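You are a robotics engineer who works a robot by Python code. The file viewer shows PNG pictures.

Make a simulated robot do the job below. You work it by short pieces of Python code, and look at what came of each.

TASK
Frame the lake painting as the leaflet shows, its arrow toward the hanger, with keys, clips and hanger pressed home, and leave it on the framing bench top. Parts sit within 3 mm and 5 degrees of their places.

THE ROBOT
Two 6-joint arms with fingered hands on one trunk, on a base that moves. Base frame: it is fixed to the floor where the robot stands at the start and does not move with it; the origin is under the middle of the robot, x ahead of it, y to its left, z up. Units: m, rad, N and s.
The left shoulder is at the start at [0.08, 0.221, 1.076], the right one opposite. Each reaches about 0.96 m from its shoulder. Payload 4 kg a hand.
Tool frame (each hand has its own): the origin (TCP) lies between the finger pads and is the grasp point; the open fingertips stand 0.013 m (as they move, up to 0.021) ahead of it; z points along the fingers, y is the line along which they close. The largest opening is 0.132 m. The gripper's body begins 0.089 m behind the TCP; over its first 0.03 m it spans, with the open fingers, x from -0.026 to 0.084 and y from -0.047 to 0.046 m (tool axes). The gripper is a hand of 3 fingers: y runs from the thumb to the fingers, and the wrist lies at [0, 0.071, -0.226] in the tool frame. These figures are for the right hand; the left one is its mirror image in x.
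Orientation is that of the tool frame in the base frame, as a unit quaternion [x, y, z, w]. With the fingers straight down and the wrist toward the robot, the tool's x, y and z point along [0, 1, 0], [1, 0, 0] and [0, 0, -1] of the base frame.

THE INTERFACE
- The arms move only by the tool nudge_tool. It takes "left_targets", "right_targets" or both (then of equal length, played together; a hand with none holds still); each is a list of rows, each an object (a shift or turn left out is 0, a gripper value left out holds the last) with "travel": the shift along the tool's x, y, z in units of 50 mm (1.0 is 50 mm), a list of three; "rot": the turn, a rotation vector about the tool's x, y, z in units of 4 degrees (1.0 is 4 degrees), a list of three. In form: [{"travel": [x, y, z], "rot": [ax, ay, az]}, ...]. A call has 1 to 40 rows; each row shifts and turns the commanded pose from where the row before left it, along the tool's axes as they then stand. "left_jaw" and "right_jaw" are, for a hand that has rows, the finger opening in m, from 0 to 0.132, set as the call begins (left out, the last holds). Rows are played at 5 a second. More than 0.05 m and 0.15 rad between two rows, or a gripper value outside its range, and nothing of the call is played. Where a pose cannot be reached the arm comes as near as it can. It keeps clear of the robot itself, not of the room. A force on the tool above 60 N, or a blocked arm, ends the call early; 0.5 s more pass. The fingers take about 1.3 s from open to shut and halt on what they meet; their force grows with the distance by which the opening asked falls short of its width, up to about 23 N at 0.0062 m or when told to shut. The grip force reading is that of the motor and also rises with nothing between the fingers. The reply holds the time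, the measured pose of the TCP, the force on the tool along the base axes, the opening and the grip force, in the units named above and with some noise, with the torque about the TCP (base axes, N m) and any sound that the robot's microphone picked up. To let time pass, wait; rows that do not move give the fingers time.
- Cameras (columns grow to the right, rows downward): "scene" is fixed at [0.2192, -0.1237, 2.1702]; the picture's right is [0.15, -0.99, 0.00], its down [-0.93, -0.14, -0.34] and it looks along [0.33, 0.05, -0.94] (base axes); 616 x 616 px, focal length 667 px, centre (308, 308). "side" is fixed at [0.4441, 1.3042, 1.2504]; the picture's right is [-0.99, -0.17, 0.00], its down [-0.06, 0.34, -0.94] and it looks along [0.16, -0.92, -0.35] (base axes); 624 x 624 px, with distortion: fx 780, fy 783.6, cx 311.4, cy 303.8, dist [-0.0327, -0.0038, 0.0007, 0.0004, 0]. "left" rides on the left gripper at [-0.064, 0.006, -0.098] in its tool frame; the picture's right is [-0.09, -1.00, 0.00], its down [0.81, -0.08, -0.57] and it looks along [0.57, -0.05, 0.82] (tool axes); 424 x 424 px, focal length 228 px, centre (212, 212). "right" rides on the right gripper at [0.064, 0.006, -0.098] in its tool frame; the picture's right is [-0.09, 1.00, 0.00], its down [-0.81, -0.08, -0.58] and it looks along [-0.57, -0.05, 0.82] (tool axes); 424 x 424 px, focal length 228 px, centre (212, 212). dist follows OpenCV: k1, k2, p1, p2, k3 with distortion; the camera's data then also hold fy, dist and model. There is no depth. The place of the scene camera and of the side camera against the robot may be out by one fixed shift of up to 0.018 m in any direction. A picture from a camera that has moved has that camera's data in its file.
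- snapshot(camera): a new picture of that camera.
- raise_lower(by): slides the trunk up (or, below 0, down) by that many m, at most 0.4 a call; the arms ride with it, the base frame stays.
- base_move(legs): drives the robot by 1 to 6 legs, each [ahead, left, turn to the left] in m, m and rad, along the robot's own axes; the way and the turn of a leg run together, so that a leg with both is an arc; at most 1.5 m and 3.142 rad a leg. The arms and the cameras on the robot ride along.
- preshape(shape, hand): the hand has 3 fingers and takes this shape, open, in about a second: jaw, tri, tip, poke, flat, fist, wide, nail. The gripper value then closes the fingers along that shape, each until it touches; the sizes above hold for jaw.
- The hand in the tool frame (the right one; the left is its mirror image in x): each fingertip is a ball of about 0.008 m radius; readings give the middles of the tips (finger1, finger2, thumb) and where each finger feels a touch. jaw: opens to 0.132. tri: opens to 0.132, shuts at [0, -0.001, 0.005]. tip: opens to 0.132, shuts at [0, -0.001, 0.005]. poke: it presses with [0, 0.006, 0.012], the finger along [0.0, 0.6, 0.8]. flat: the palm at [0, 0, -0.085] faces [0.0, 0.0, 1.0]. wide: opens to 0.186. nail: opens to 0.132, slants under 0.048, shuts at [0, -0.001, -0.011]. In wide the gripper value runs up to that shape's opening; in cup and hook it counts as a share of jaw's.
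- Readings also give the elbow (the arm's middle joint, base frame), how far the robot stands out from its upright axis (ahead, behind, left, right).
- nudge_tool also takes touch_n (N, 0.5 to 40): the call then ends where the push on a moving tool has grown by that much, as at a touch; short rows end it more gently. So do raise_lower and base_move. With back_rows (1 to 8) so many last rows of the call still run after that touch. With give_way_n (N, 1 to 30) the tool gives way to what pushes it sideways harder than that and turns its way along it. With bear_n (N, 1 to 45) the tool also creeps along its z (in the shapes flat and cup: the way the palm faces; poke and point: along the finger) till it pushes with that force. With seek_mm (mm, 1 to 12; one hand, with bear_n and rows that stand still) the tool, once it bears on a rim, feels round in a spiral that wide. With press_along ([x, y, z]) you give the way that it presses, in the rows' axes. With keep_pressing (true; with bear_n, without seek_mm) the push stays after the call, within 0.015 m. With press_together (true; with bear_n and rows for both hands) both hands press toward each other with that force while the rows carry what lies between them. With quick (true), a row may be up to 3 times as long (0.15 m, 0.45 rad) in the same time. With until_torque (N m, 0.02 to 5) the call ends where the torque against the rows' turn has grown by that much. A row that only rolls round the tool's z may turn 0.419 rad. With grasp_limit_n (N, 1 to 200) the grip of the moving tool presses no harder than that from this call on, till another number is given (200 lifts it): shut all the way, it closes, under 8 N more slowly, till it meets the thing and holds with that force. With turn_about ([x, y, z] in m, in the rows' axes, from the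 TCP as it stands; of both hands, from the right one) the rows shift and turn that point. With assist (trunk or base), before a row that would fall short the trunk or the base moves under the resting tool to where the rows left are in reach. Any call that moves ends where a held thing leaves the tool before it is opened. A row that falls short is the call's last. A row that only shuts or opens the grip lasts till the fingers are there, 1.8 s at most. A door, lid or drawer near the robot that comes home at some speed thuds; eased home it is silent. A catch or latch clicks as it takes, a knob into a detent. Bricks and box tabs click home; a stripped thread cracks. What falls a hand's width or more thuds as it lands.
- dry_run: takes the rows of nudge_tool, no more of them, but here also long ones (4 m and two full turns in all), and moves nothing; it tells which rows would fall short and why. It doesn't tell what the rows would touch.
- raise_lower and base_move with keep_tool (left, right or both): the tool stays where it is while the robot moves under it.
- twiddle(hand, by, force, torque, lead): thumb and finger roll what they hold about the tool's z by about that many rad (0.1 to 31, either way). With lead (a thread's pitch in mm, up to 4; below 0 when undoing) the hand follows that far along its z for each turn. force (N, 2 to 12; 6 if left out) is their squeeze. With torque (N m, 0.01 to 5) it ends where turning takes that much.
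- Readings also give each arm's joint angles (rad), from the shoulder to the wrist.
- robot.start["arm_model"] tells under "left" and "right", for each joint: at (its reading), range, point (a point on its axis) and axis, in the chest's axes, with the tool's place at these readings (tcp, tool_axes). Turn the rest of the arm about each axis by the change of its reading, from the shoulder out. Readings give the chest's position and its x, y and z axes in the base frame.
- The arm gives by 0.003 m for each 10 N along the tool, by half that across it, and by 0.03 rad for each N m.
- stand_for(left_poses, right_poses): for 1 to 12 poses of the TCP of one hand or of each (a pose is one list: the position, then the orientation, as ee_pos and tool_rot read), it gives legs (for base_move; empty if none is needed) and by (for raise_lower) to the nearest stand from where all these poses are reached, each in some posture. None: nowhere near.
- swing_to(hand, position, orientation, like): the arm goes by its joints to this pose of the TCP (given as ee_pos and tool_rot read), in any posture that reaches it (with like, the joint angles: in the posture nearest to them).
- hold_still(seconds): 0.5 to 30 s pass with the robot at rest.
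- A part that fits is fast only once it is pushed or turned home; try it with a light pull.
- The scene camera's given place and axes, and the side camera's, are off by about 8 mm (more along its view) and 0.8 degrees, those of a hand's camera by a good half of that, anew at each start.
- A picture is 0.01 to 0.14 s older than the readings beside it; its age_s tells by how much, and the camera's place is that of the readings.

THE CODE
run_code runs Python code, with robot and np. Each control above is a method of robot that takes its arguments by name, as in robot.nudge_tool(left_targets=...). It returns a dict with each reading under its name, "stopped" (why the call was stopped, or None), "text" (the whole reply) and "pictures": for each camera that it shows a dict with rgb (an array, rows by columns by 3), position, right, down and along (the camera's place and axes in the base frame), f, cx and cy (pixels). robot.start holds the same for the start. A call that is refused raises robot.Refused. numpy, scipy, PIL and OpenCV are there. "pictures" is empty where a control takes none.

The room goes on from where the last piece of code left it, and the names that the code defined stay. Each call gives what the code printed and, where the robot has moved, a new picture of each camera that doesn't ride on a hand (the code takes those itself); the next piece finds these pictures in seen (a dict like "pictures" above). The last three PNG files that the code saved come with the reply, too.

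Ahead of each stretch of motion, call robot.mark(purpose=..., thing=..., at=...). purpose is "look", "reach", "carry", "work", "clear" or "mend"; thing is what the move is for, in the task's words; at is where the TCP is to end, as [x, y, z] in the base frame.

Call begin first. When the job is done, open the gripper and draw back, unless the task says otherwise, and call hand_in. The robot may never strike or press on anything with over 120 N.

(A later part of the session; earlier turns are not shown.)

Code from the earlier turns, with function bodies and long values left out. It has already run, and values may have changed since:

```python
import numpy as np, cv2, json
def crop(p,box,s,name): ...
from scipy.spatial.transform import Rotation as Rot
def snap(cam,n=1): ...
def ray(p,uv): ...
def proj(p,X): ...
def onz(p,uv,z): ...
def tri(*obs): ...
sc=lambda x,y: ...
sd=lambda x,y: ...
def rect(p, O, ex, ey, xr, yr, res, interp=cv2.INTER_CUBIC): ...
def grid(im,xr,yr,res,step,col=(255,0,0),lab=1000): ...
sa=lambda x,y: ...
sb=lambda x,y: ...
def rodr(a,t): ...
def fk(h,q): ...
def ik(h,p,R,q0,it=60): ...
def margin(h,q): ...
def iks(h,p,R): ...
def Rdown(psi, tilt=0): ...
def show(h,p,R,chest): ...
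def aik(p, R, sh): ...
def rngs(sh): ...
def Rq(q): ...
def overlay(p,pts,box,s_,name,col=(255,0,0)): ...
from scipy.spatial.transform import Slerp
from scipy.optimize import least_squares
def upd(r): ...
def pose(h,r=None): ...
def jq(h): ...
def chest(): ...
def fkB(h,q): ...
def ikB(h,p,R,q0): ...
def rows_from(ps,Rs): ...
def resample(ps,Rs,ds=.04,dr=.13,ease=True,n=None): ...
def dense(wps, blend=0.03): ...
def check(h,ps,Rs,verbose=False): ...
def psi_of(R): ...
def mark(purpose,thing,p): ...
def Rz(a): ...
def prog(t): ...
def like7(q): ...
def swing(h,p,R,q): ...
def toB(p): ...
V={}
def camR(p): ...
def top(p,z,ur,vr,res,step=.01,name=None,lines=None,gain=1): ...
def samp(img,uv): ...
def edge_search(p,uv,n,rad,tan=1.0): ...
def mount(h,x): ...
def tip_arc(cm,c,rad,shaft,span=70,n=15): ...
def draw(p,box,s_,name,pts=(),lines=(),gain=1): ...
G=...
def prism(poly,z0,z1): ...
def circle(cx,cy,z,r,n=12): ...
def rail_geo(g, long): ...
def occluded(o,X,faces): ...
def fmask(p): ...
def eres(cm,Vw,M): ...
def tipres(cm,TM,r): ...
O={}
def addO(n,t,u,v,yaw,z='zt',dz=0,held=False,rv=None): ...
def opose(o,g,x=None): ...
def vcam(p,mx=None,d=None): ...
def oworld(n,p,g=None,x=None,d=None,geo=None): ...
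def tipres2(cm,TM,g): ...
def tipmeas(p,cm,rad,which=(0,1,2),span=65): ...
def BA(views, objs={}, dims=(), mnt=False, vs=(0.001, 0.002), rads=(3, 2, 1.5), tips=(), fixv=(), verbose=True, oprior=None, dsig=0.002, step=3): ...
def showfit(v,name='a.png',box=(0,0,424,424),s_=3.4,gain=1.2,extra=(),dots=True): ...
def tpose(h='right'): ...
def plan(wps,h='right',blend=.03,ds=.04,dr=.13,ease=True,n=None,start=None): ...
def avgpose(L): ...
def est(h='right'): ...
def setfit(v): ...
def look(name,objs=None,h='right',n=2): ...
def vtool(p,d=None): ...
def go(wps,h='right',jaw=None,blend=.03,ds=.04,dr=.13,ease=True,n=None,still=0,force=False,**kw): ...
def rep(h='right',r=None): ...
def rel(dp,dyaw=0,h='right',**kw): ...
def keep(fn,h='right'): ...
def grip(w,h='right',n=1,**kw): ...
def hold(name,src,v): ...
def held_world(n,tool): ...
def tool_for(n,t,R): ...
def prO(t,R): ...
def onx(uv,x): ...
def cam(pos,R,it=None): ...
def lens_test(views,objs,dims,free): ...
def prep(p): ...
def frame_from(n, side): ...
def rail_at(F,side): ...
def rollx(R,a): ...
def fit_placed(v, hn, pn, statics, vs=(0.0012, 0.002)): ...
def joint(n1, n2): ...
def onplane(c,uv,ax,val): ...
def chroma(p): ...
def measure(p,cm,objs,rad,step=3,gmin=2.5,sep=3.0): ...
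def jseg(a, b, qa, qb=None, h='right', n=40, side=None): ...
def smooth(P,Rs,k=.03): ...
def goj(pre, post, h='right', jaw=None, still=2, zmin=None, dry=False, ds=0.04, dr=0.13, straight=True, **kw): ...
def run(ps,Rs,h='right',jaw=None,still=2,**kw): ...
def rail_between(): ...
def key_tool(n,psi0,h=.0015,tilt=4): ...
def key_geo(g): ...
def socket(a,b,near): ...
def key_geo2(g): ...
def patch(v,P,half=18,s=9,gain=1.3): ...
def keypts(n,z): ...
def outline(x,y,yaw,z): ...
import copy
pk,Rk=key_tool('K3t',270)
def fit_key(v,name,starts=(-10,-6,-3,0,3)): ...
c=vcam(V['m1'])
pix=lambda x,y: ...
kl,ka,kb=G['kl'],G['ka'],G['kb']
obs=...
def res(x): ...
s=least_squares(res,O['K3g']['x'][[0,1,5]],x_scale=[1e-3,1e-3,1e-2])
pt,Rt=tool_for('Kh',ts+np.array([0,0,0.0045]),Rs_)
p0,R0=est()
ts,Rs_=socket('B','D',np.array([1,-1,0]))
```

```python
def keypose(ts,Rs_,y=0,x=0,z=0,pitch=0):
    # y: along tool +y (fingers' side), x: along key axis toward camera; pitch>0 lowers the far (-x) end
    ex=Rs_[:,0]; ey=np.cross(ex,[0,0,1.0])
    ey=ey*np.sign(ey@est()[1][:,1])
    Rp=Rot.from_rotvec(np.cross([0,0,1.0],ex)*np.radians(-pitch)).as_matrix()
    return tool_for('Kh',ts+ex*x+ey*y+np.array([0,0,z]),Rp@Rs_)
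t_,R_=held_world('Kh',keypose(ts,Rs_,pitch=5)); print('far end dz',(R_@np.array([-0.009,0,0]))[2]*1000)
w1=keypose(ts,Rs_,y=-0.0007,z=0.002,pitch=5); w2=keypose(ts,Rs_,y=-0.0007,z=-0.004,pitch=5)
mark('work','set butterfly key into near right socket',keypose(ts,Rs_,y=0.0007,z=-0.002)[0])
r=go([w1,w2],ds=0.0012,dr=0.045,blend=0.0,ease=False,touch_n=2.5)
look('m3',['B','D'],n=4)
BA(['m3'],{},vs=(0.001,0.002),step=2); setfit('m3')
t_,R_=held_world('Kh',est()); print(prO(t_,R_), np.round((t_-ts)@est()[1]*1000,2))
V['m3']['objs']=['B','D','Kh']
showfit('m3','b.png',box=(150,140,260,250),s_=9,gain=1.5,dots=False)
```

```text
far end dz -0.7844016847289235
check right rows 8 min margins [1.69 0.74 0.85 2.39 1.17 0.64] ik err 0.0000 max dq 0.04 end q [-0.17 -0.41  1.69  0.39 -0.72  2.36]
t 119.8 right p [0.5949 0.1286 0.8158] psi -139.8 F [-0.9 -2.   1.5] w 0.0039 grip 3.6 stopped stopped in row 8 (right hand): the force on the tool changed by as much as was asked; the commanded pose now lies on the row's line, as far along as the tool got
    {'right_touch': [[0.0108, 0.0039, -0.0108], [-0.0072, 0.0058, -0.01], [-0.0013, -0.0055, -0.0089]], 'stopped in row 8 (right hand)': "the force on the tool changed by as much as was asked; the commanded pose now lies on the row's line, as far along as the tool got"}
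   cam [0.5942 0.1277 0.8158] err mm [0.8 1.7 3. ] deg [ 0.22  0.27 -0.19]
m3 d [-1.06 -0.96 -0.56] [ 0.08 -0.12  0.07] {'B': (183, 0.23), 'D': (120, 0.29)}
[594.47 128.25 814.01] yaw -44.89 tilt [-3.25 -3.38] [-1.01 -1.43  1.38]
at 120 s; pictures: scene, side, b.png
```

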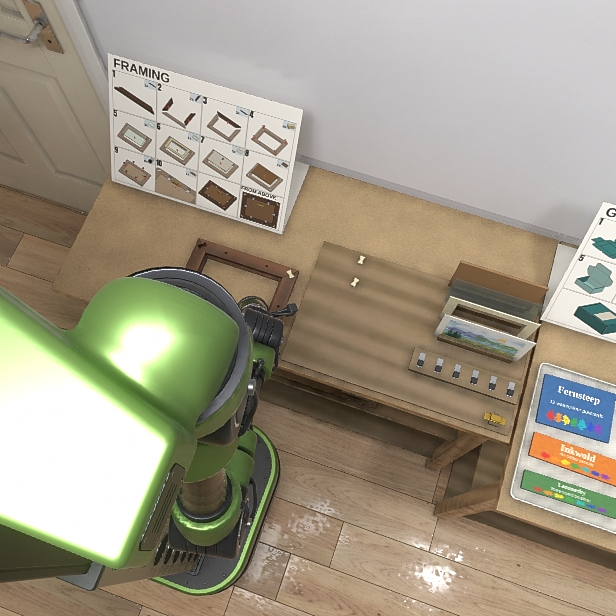

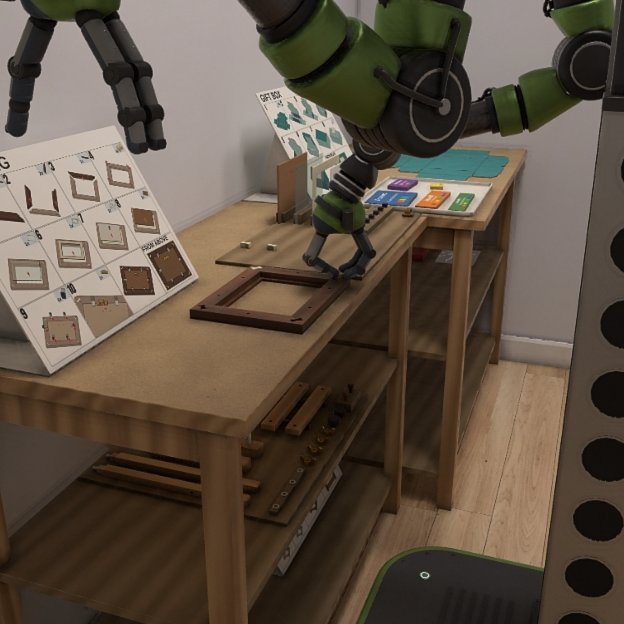

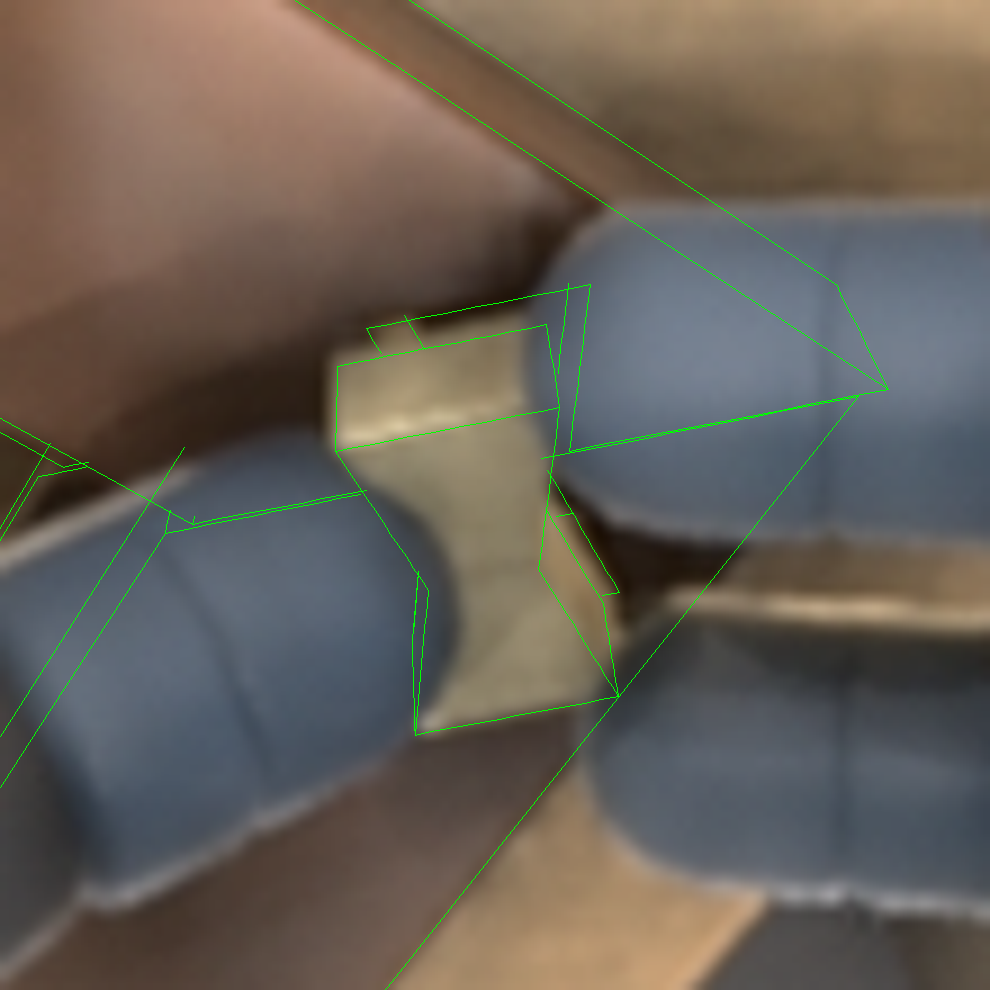

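```python
zc=-0.0014
W_=[keypose(ts,Rs_,y=0.0002,x=-0.0005,z=zc,pitch=5),keypose(ts,Rs_,y=0.0014,x=0,z=zc,pitch=3),keypose(ts,Rs_,y=0.0015,x=0.0002,z=zc,pitch=1),keypose(ts,Rs_,y=0.0008,x=0,z=zc,pitch=0)]
r=go(W_,ds=0.0005,dr=0.02,blend=0.0,ease=False,bear_n=1.5,still=2)
look('m4',['B','D'],n=4)
BA(['m4'],{'D':(0,1,5)},vs=(0.001,0.002),step=2); setfit('m4')
ts,Rs_=socket('B','D',np.array([1,-1,0]))
t_,R_=held_world('Kh',est()); print(prO(t_,R_), np.round((t_-ts)@est()[1]*1000,2))
V['m4']['objs']=['B','D','Kh']
showfit('m4','b.png',box=(150,140,260,250),s_=9,gain=1.5,dots=False)
showfit('m4','a.png')
```

```text
check right rows 10 min margins [1.69 0.74 0.87 2.37 1.18 0.64] ik err 0.0000 max dq 0.02 end q [-0.09 -0.39  1.68  0.49 -0.83  2.28]
t 122.3 right p [0.595  0.1249 0.8163] psi -139.1 F [-0.2 -0.5  1.5] w 0.0035 grip 4.2 stopped None
    {'right_touch': [[0.0111, 0.0032, -0.0107], [-0.0064, 0.0056, -0.009], [-0.0002, -0.0047, -0.0102]]}
   cam [0.5945 0.126  0.8156] err mm [2.  1.1 0.2] deg [-0.21 -0.25  0.15]
D [579.13 230.41   0.  ] [  0.     0.   -89.98] +- [0.26 0.24 1.91]
m4 d [-1.22 -0.76 -0.85] [0.11 0.05 0.04] {'B': (136, 0.2), 'D': (162, 0.25)}
B D gap -0.34 shear 0.43 angle -0.07 d [0.54 0.06 0.  ]
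[594.44 126.17 813.75] yaw -44.55 tilt [-0.07 -0.2 ] [ 0.38 -0.67  1.76]
at 122 s; pictures: scene, side, b.png, a.png
```

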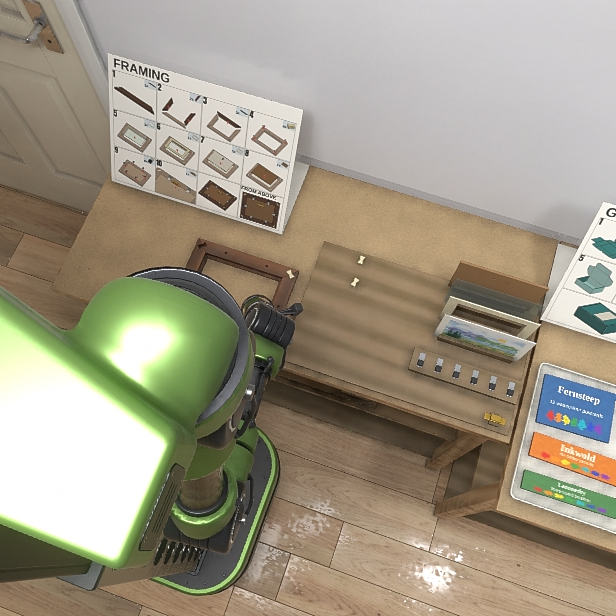

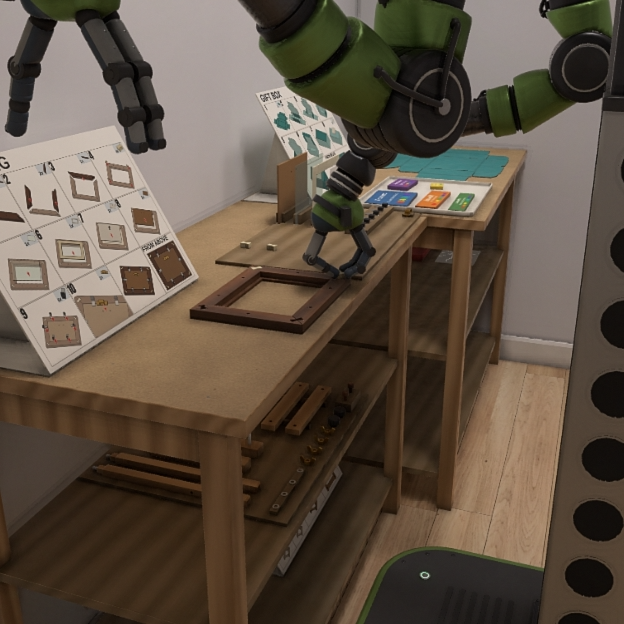

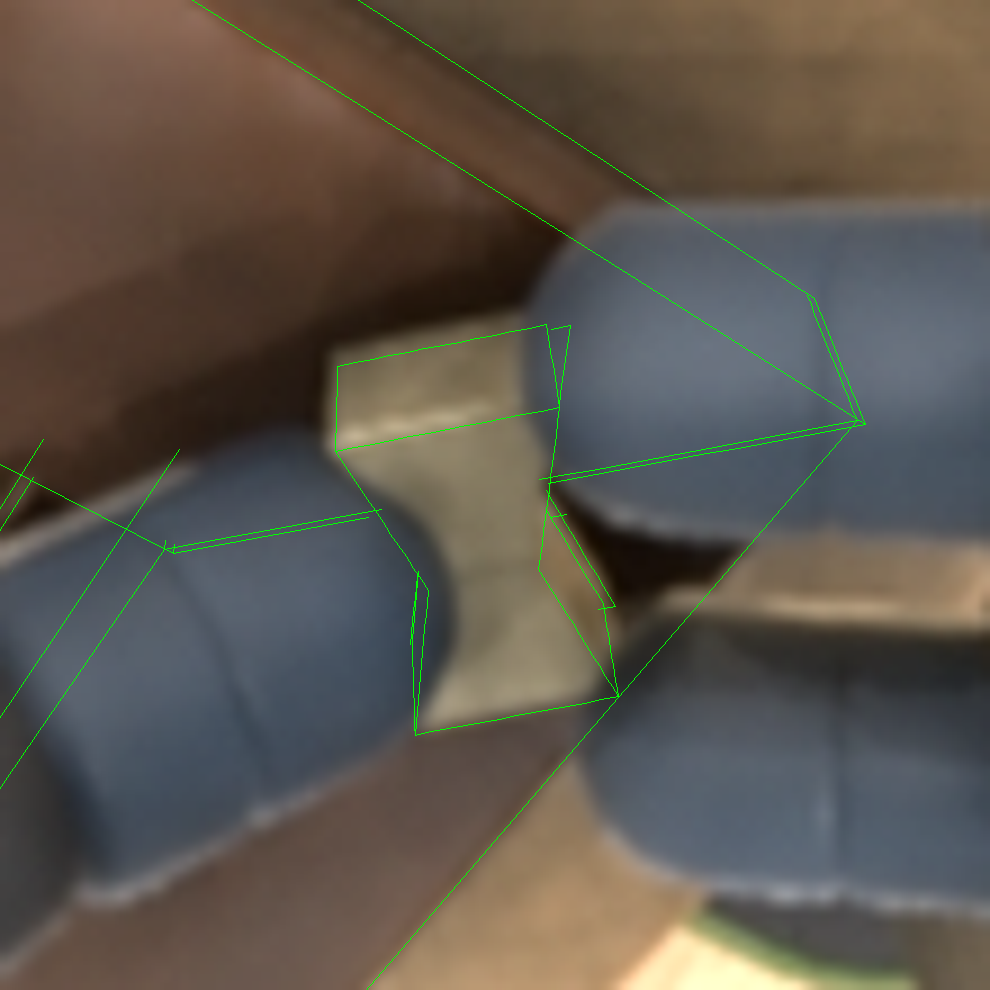

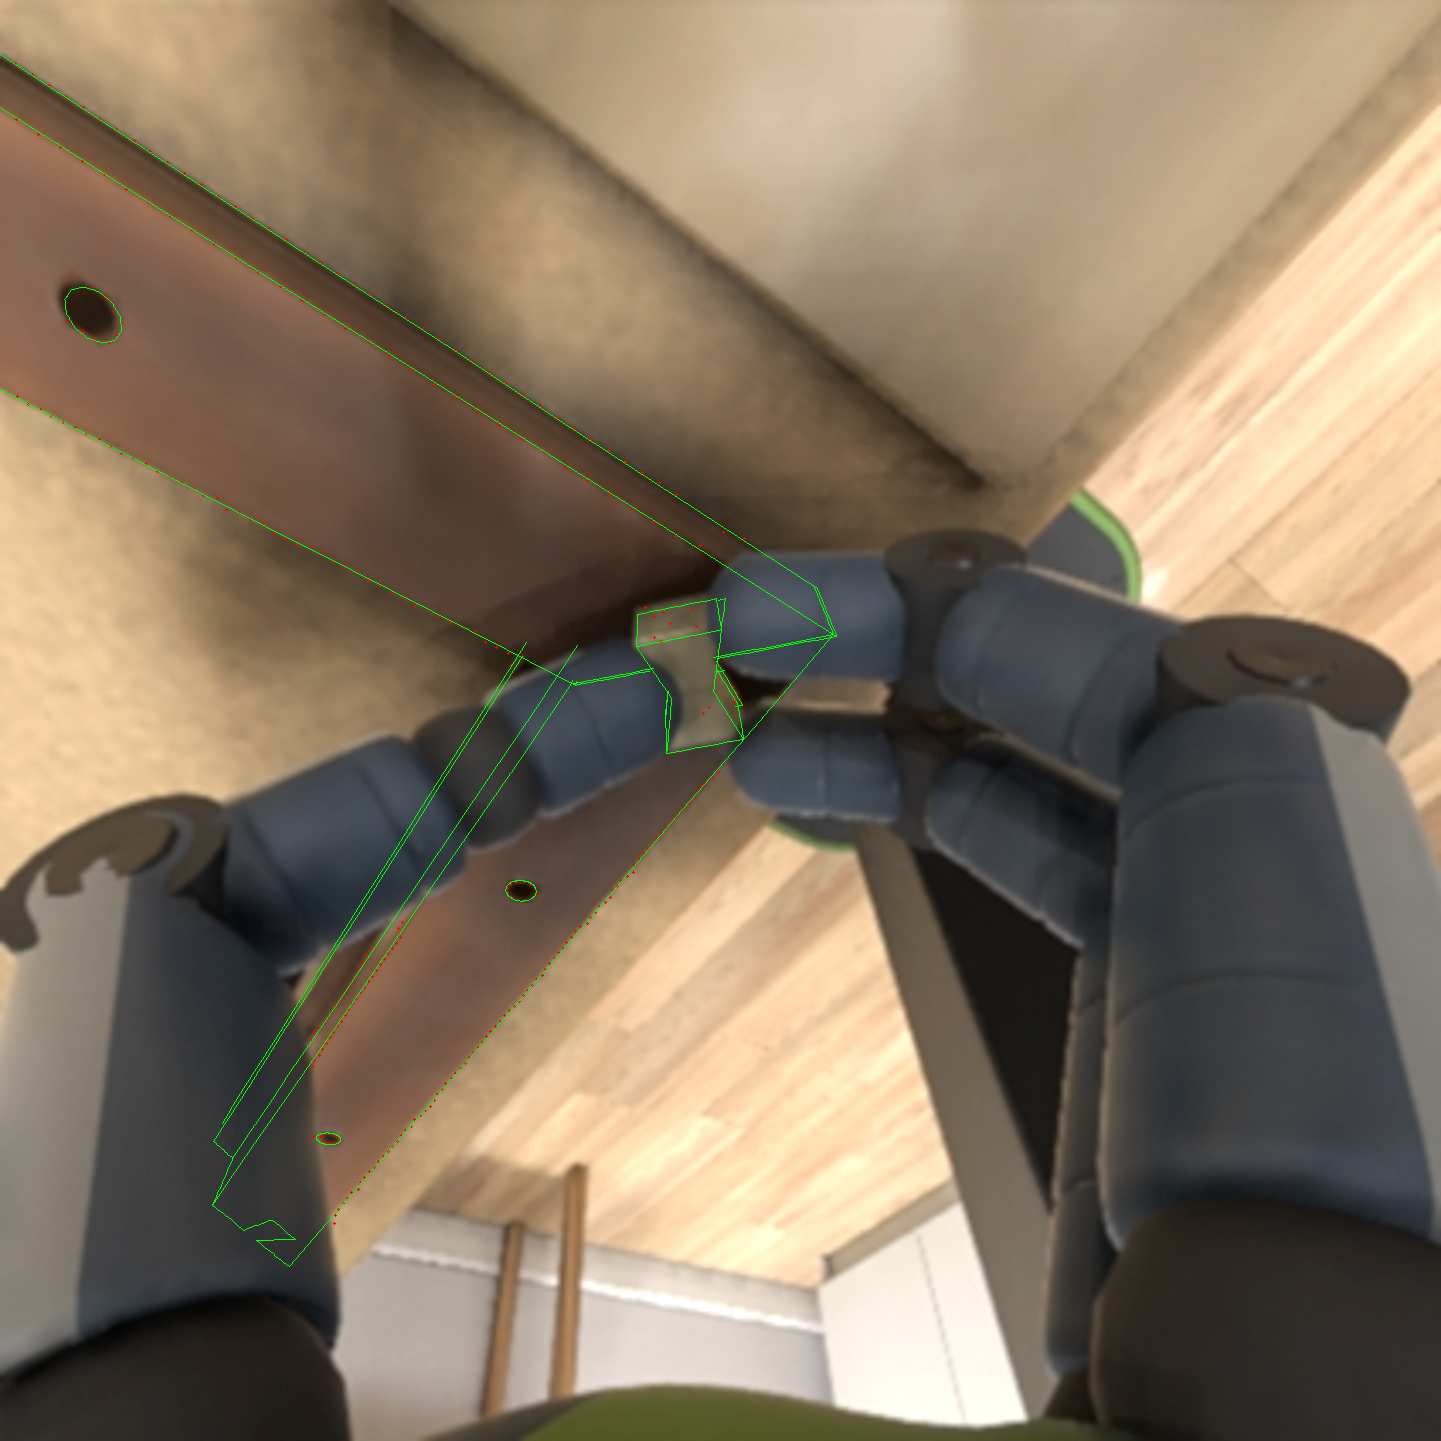

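```python
def release_up(w=0.013,up=(0.004,0.006,0.005),thing='let go of the key'):
    p0,R0=est()
    mark('clear',thing,p0+np.array([0,0,sum(up)]))
    rows=[{'travel':[0,0,0],'rot':[0,0,0]}]*2
    d=R0.T@np.array([0,0,1.0])
    for s_ in up: rows.append({'travel':list(d*s_/0.05),'rot':[0,0,0]})
    r=robot.nudge_tool(right_targets=rows,right_jaw=w)
    upd(r); rep(); 
    if 'sound' in r['text'] or 'heard' in r['text']: print(r['text'][-300:])
    return r
r=release_up(0.018)
look('m5',['B','D'],n=4)
BA(['m5'],{'D':(0,1,5)},vs=(0.001,0.002),step=2); setfit('m5')
joint('B','D')
showfit('m5','b.png',box=(150,140,260,250),s_=9,gain=1.5,dots=False)
```

```text
t 124.6 right p [0.5939 0.1262 0.8301] psi -139.1 F [ 0.1 -0.5  0.1] w 0.0175 grip 0.1 stopped None
D [578.51 231.07   0.  ] [  0.     0.   -89.87] +- [0.21 0.17 1.55]
m5 d [-0.93 -1.09 -0.33] [0.09 0.   0.01] {'B': (207, 0.18), 'D': (170, 0.23)}
B D gap 0.44 shear 0.63 angle 0.04 d [0.14 0.75 0.  ]
at 125 s; pictures: scene, side, b.png
```

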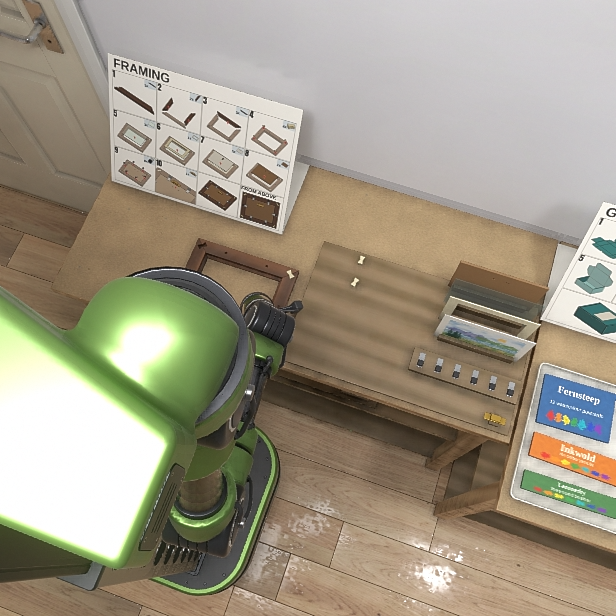

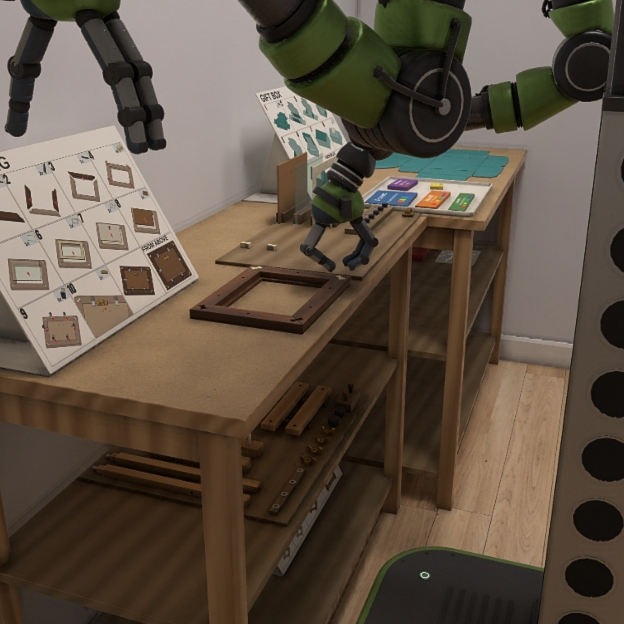

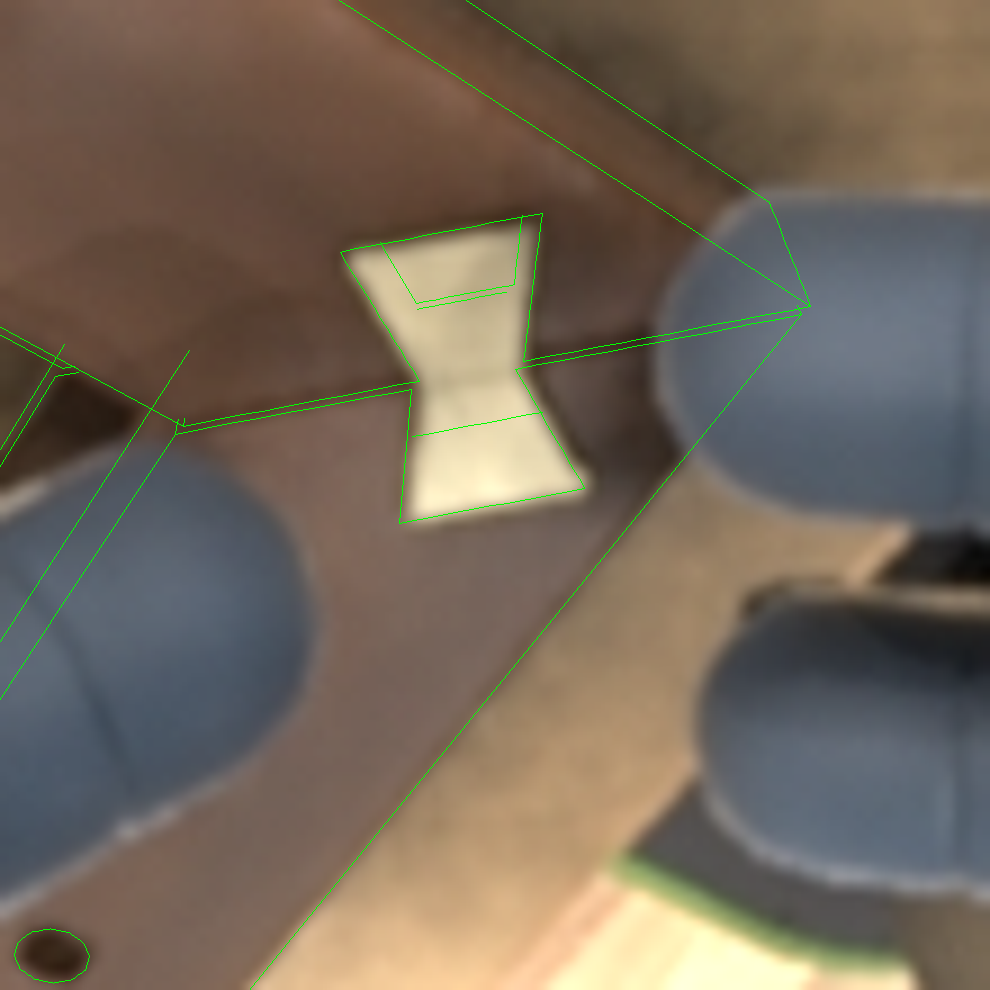

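```python
O['K2t']['x'][1]-=0.002; O['K1t']['x'][1]-=0.002
def to_key(name,view,objs,word):
    pk,Rk=key_tool(name,270)
    p0,R0=est()
    ph=pk+np.array([0,0,0.022])
    mark('reach',word,pk)
    S=Slerp([0,1],Rot.from_matrix([R0,Rk]))
    a=p0+(ph-p0)*0.15; a[2]=0.848
    b=p0+(ph-p0)*0.85; b[2]=0.848
    r=go([(a,S(0.15).as_matrix()),(b,S(0.85).as_matrix()),(ph,Rk)],jaw=0.018,still=2)
    look(view,[name]+objs,n=3)
    BA([view],{name:(0,1,5)},vs=(0.001,0.002),step=2,rads=(5,3,2,1.5))
    setfit(view)
    showfit(view,'a.png')
to_key('K2t','n0',['A','B'],'third butterfly key')
```

```text
check right rows 8 min margins [1.56 0.75 0.82 2.23 0.58 0.71] ik err 0.0000 max dq 0.17 end q [ 0.31  0.25  1.07  0.63 -1.43  1.35]
t 126.8 right p [ 0.7816 -0.0154  0.8311] psi -102.3 F [ 0.1 -0.3 -0.8] w 0.0173 grip 0.1 stopped None
   cam [ 0.7809 -0.0155  0.8296] err mm [ 0.7 -0.7 -0.8] deg [-0.06  0.31 -0.18]
K2t [779.26 -11.81   0.  ] [  0.     0.   -13.97] +- [ 0.37  0.38 16.09]
n0 d [-1.52 -0.27 -0.13] [-0.09 -0.05  0.02] {'K2t': (39, 0.31), 'A': (20, 0.57), 'B': (155, 0.19)}
at 127 s; pictures: scene, side, a.png
```

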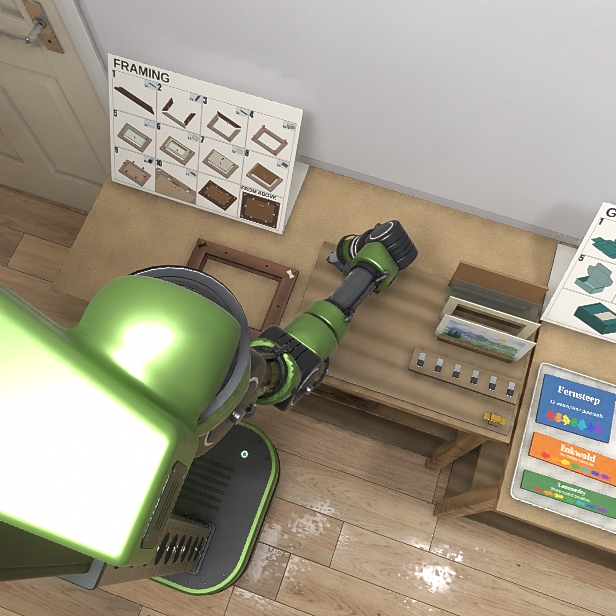

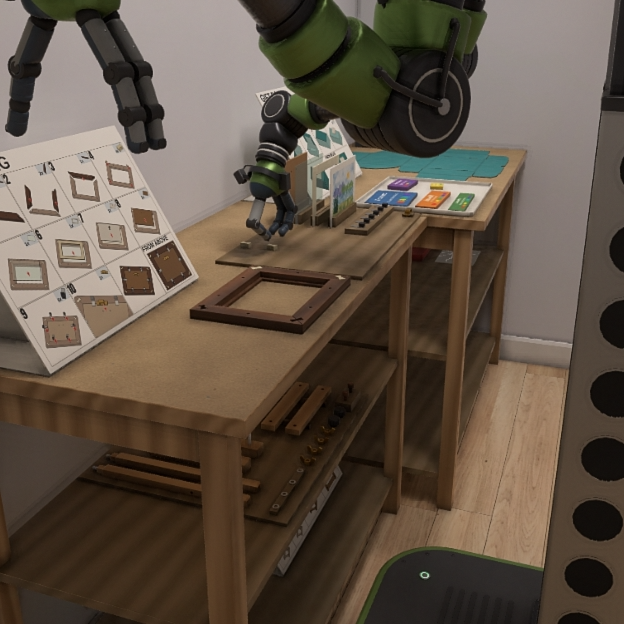

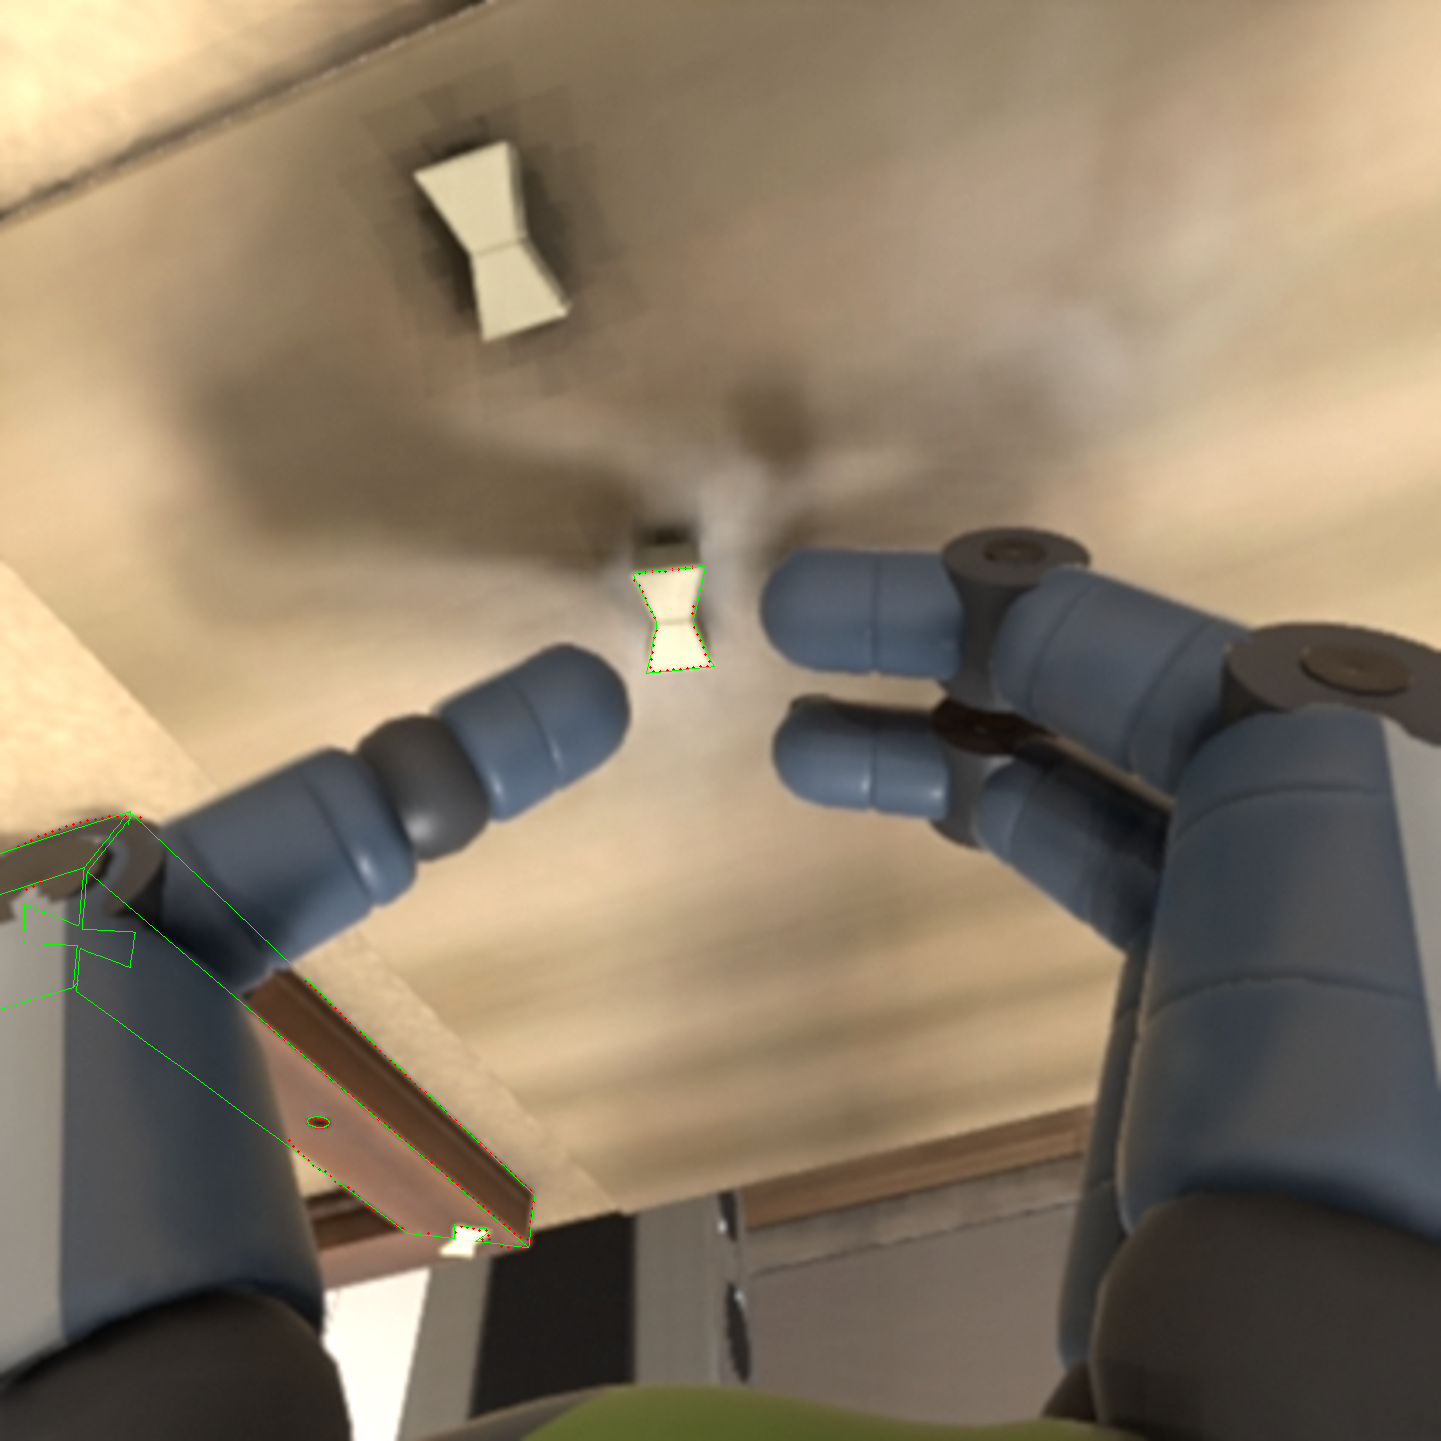

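```python
c=vcam(V['n0']); P=onz(c,np.array([497,247])/3.4,G['zt']+0.0111); print(P)
O['K1t']['x'][:2]=P[:2]
V['n0']['objs']=['K2t','K1t','B']
BA(['n0'],{'K2t':(0,1,5),'K1t':(0,1,5)},vs=(0.001,0.002),step=2,rads=(3,2,1.5)); setfit('n0')
def pick_key(name,view,objs,word):
    pk,Rk=key_tool(name,270)
    mark('reach',word,pk)
    r=go([(pk+np.array([0,0,0.008]),Rk),(pk,Rk)],ds=0.005,blend=0.003,touch_n=3,still=0)
    grip(0,n=5,grasp_limit_n=4)
    look(view,objs,n=4)
    BA([view],{},vs=(0.001,0.002),step=2); setfit(view)
    t,R=held_world('Kh',est())
    O['Kg']={'t':'K2','x':np.array([t[0],t[1],0,0,0,np.arctan2(R[1,0],R[0,0])]),'z':'zt','held':False,'R0':np.eye(3)}
    V[view]['objs']=objs+['Kg']
    BA([view],{'Kg':(0,1,5)},vs=(0.001,0.002),step=1,rads=(2,1.5,1.2)); setfit(view)
    hold('Kh','Kg',view); print(np.round(O['Kh']['x'][:3]*1000,2), np.round(O['Kh']['R0'],3))
    showfit(view,'a.png',box=(150,140,260,250),s_=9,gain=1.3)
pick_key('K2t','n1',['K1t','B'],'third butterfly key')
```

```text
[ 0.8345 -0.0088  0.8177]
K2t [780.46 -12.25   0.  ] [  0.     0.   -13.98] +- [ 0.53  0.39 16.06]
K1t [835.74  -8.97   0.  ] [ 0.    0.   -2.28] +- [0.57 0.42 4.83]
n0 d [-0.28 -0.72 -0.07] [-0.05  0.04  0.01] {'K2t': (39, 0.29), 'K1t': (76, 0.09), 'B': (155, 0.18)}
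check right rows 6 min margins [1.56 1.4  0.94 2.22 0.58 1.65] ik err 0.0000 max dq 0.02 end q [ 0.3   0.27  0.98  0.65 -1.34  1.33]
t 128.4 right p [ 0.7822 -0.0129  0.8093] psi -104.0 F [-0.6 -0.1  0.1] w 0.0173 grip 0.1 stopped None
   cam [ 0.7805 -0.0125  0.809 ] err mm [0.3 0.7 0.5] deg [-0.12 -0.07  0.16]
t 130.0 right p [ 0.7824 -0.0128  0.8093] psi -103.9 F [-0.2  0.1  0.2] w 0.0047 grip 4.4 stopped None
    {'right_touch': [[0.0092, 0.0043, -0.009], [-0.0093, 0.0043, -0.0101], [-0.0006, -0.0038, -0.0108]]}
   tips [[0.0124, 0.01, -0.0111], [-0.0122, 0.0102, -0.0107], [0.0002, -0.0109, -0.011]]
n1 d [ 0.23  0.44 -0.72] [-0.08 -0.06  0.12] {'K1t': (95, 0.08), 'B': (133, 0.21)}
Kg [780.84 -10.28   0.  ] [  0.     0.   -14.04] +- [ 0.11  0.09 14.03]
n1 d [ 0.23  0.44 -0.76] [-0.08 -0.05  0.12] {'K1t': (187, 0.06), 'B': (196, 0.23), 'Kg': (53, 0.32)}
[-0.71 -2.06  1.35] [[ 1.     0.005  0.002]
 [ 0.005 -0.997  0.073]
 [ 0.003 -0.072 -0.997]]
at 130 s; pictures: scene, side, a.png
```

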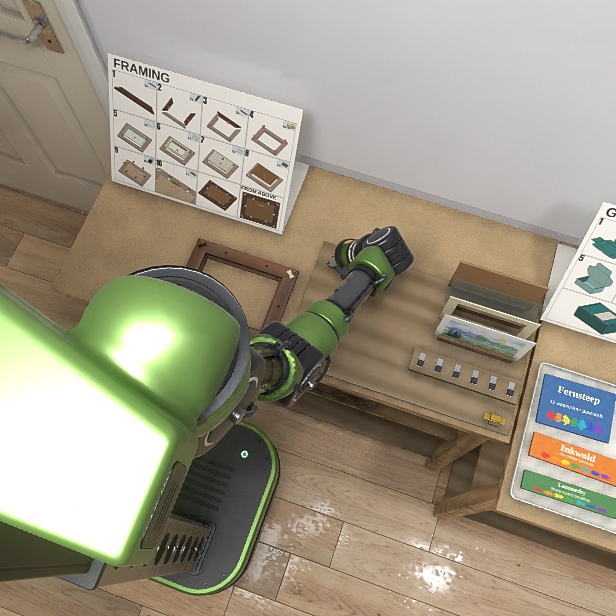

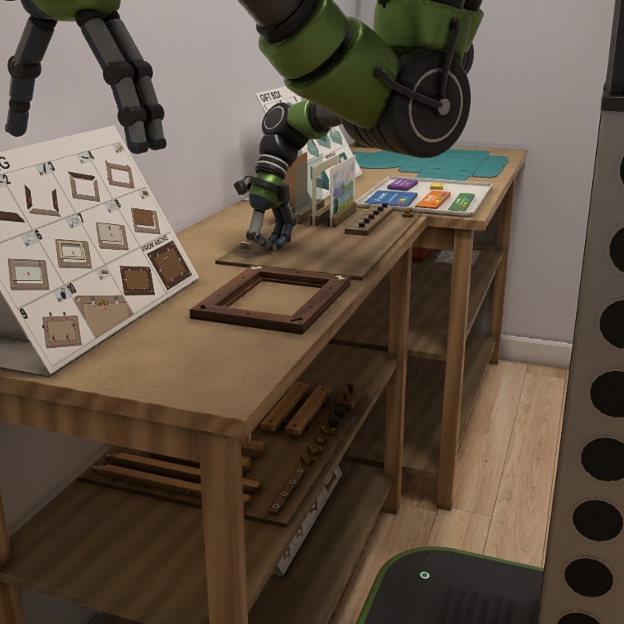

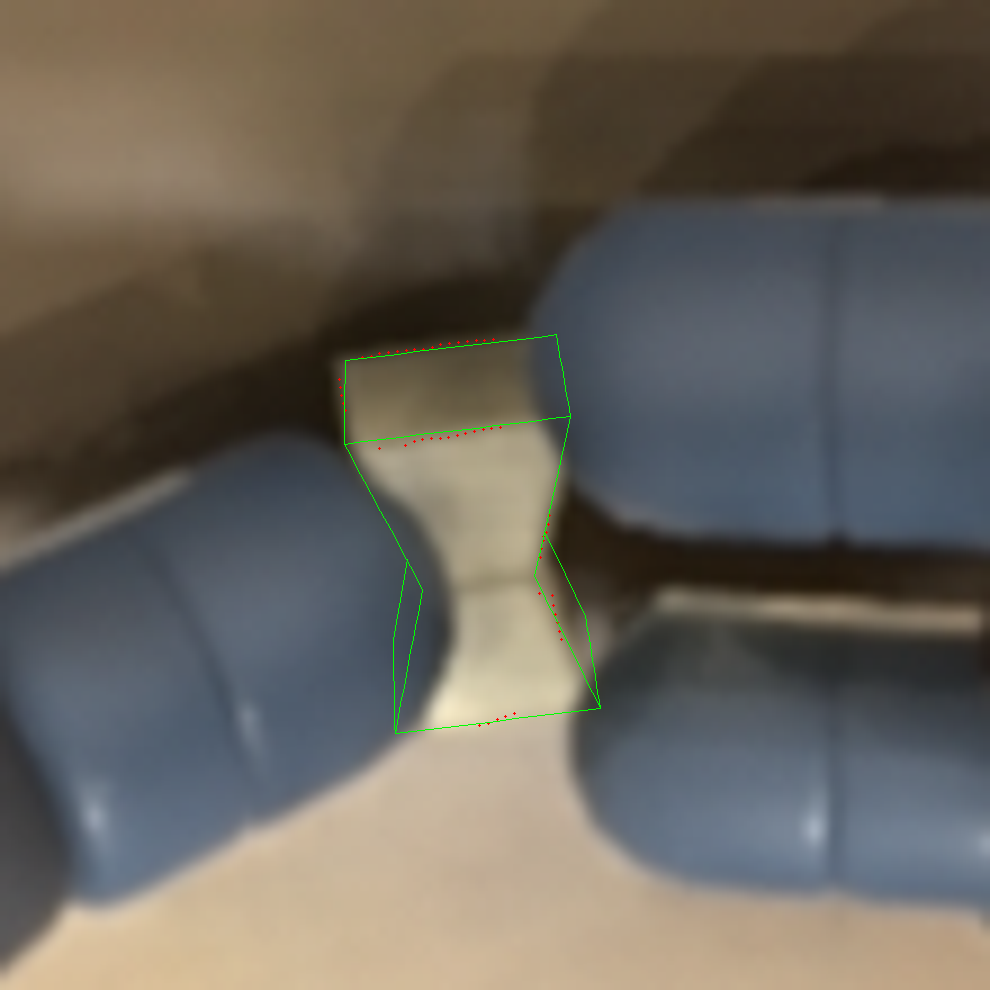

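```python
def key_over(a,b,near,view,word,zc=0.0045):
    global ts,Rs_
    ts,Rs_=socket(a,b,np.array(near))
    pt,Rt=tool_for('Kh',ts+np.array([0,0,zc]),Rs_)
    p0,R0=est()
    mark('carry',word,pt)
    r=go([(p0+np.array([0,0,0.034]),R0),(pt+np.array([0,0,0.020]),Rt),(pt,Rt)],blend=0.018,still=2)
    look(view,[a,b],n=4)
    BA([view],{},vs=(0.001,0.002),step=2,rads=(4,3,2,1.5))
key_over('A','C',[1,-1,0],'n2','butterfly key to far left corner socket')
Osave=copy.deepcopy(O)
BA(['n2'],{'C':(0,1,5)},vs=(0.001,0.002),step=2)
setfit('n2')
ts,Rs_=socket('A','C',np.array([1,-1,0])); print(np.round(ts*1000,2))
t_,R_=held_world('Kh',est()); print(prO(t_,R_), np.round((t_-ts)@est()[1]*1000,2))
V['n2']['objs']=['A','C','Kh']
showfit('n2','a.png')
showfit('n2','b.png',box=(150,140,260,250),s_=9,gain=1.5)
```

```text
A C gap 0.97 shear -0.27 angle 0.14 d [-0.49  0.87  0.  ]
check right rows 12 min margins [1.32 1.24 0.94 2.22 0.61 0.22] ik err 0.0000 max dq 0.18 end q [-0.55  0.21  1.1   0.22 -0.71  2.77]
t 132.9 right p [0.7531 0.3361 0.8217] psi -134.9 F [ 0.6  0.7 -0.2] w 0.0035 grip 3.7 stopped None
    {'right_touch': [[0.0093, 0.0045, -0.01], [-0.0089, 0.004, -0.0092], [-0.0017, -0.0043, -0.01]]}
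   cam [0.7525 0.335  0.8216] err mm [0.7 1.8 0.1] deg [-0.15 -0.06 -0.31]
n2 d [1.55 0.4  1.63] [-0.14  0.03 -0.1 ] {'A': (122, 0.32), 'C': (45, 0.25)}
C [671.58 350.59   0.  ] [   0.      0.   -180.06] +- [0.62 0.23 4.18]
n2 d [1.63 0.47 2.03] [-0.1   0.03 -0.11] {'A': (124, 0.28), 'C': (49, 0.19)}
A C gap 2.18 shear 0.88 angle -0.07 d [-2.17  0.92  0.  ]
[751.81 335.15 815.55]
[754.67 336.49 822.11] yaw -45.15 tilt [-0.19  0.02] [ 1.11 -2.47 -6.76]
at 133 s; pictures: scene, side, a.png, b.png
```

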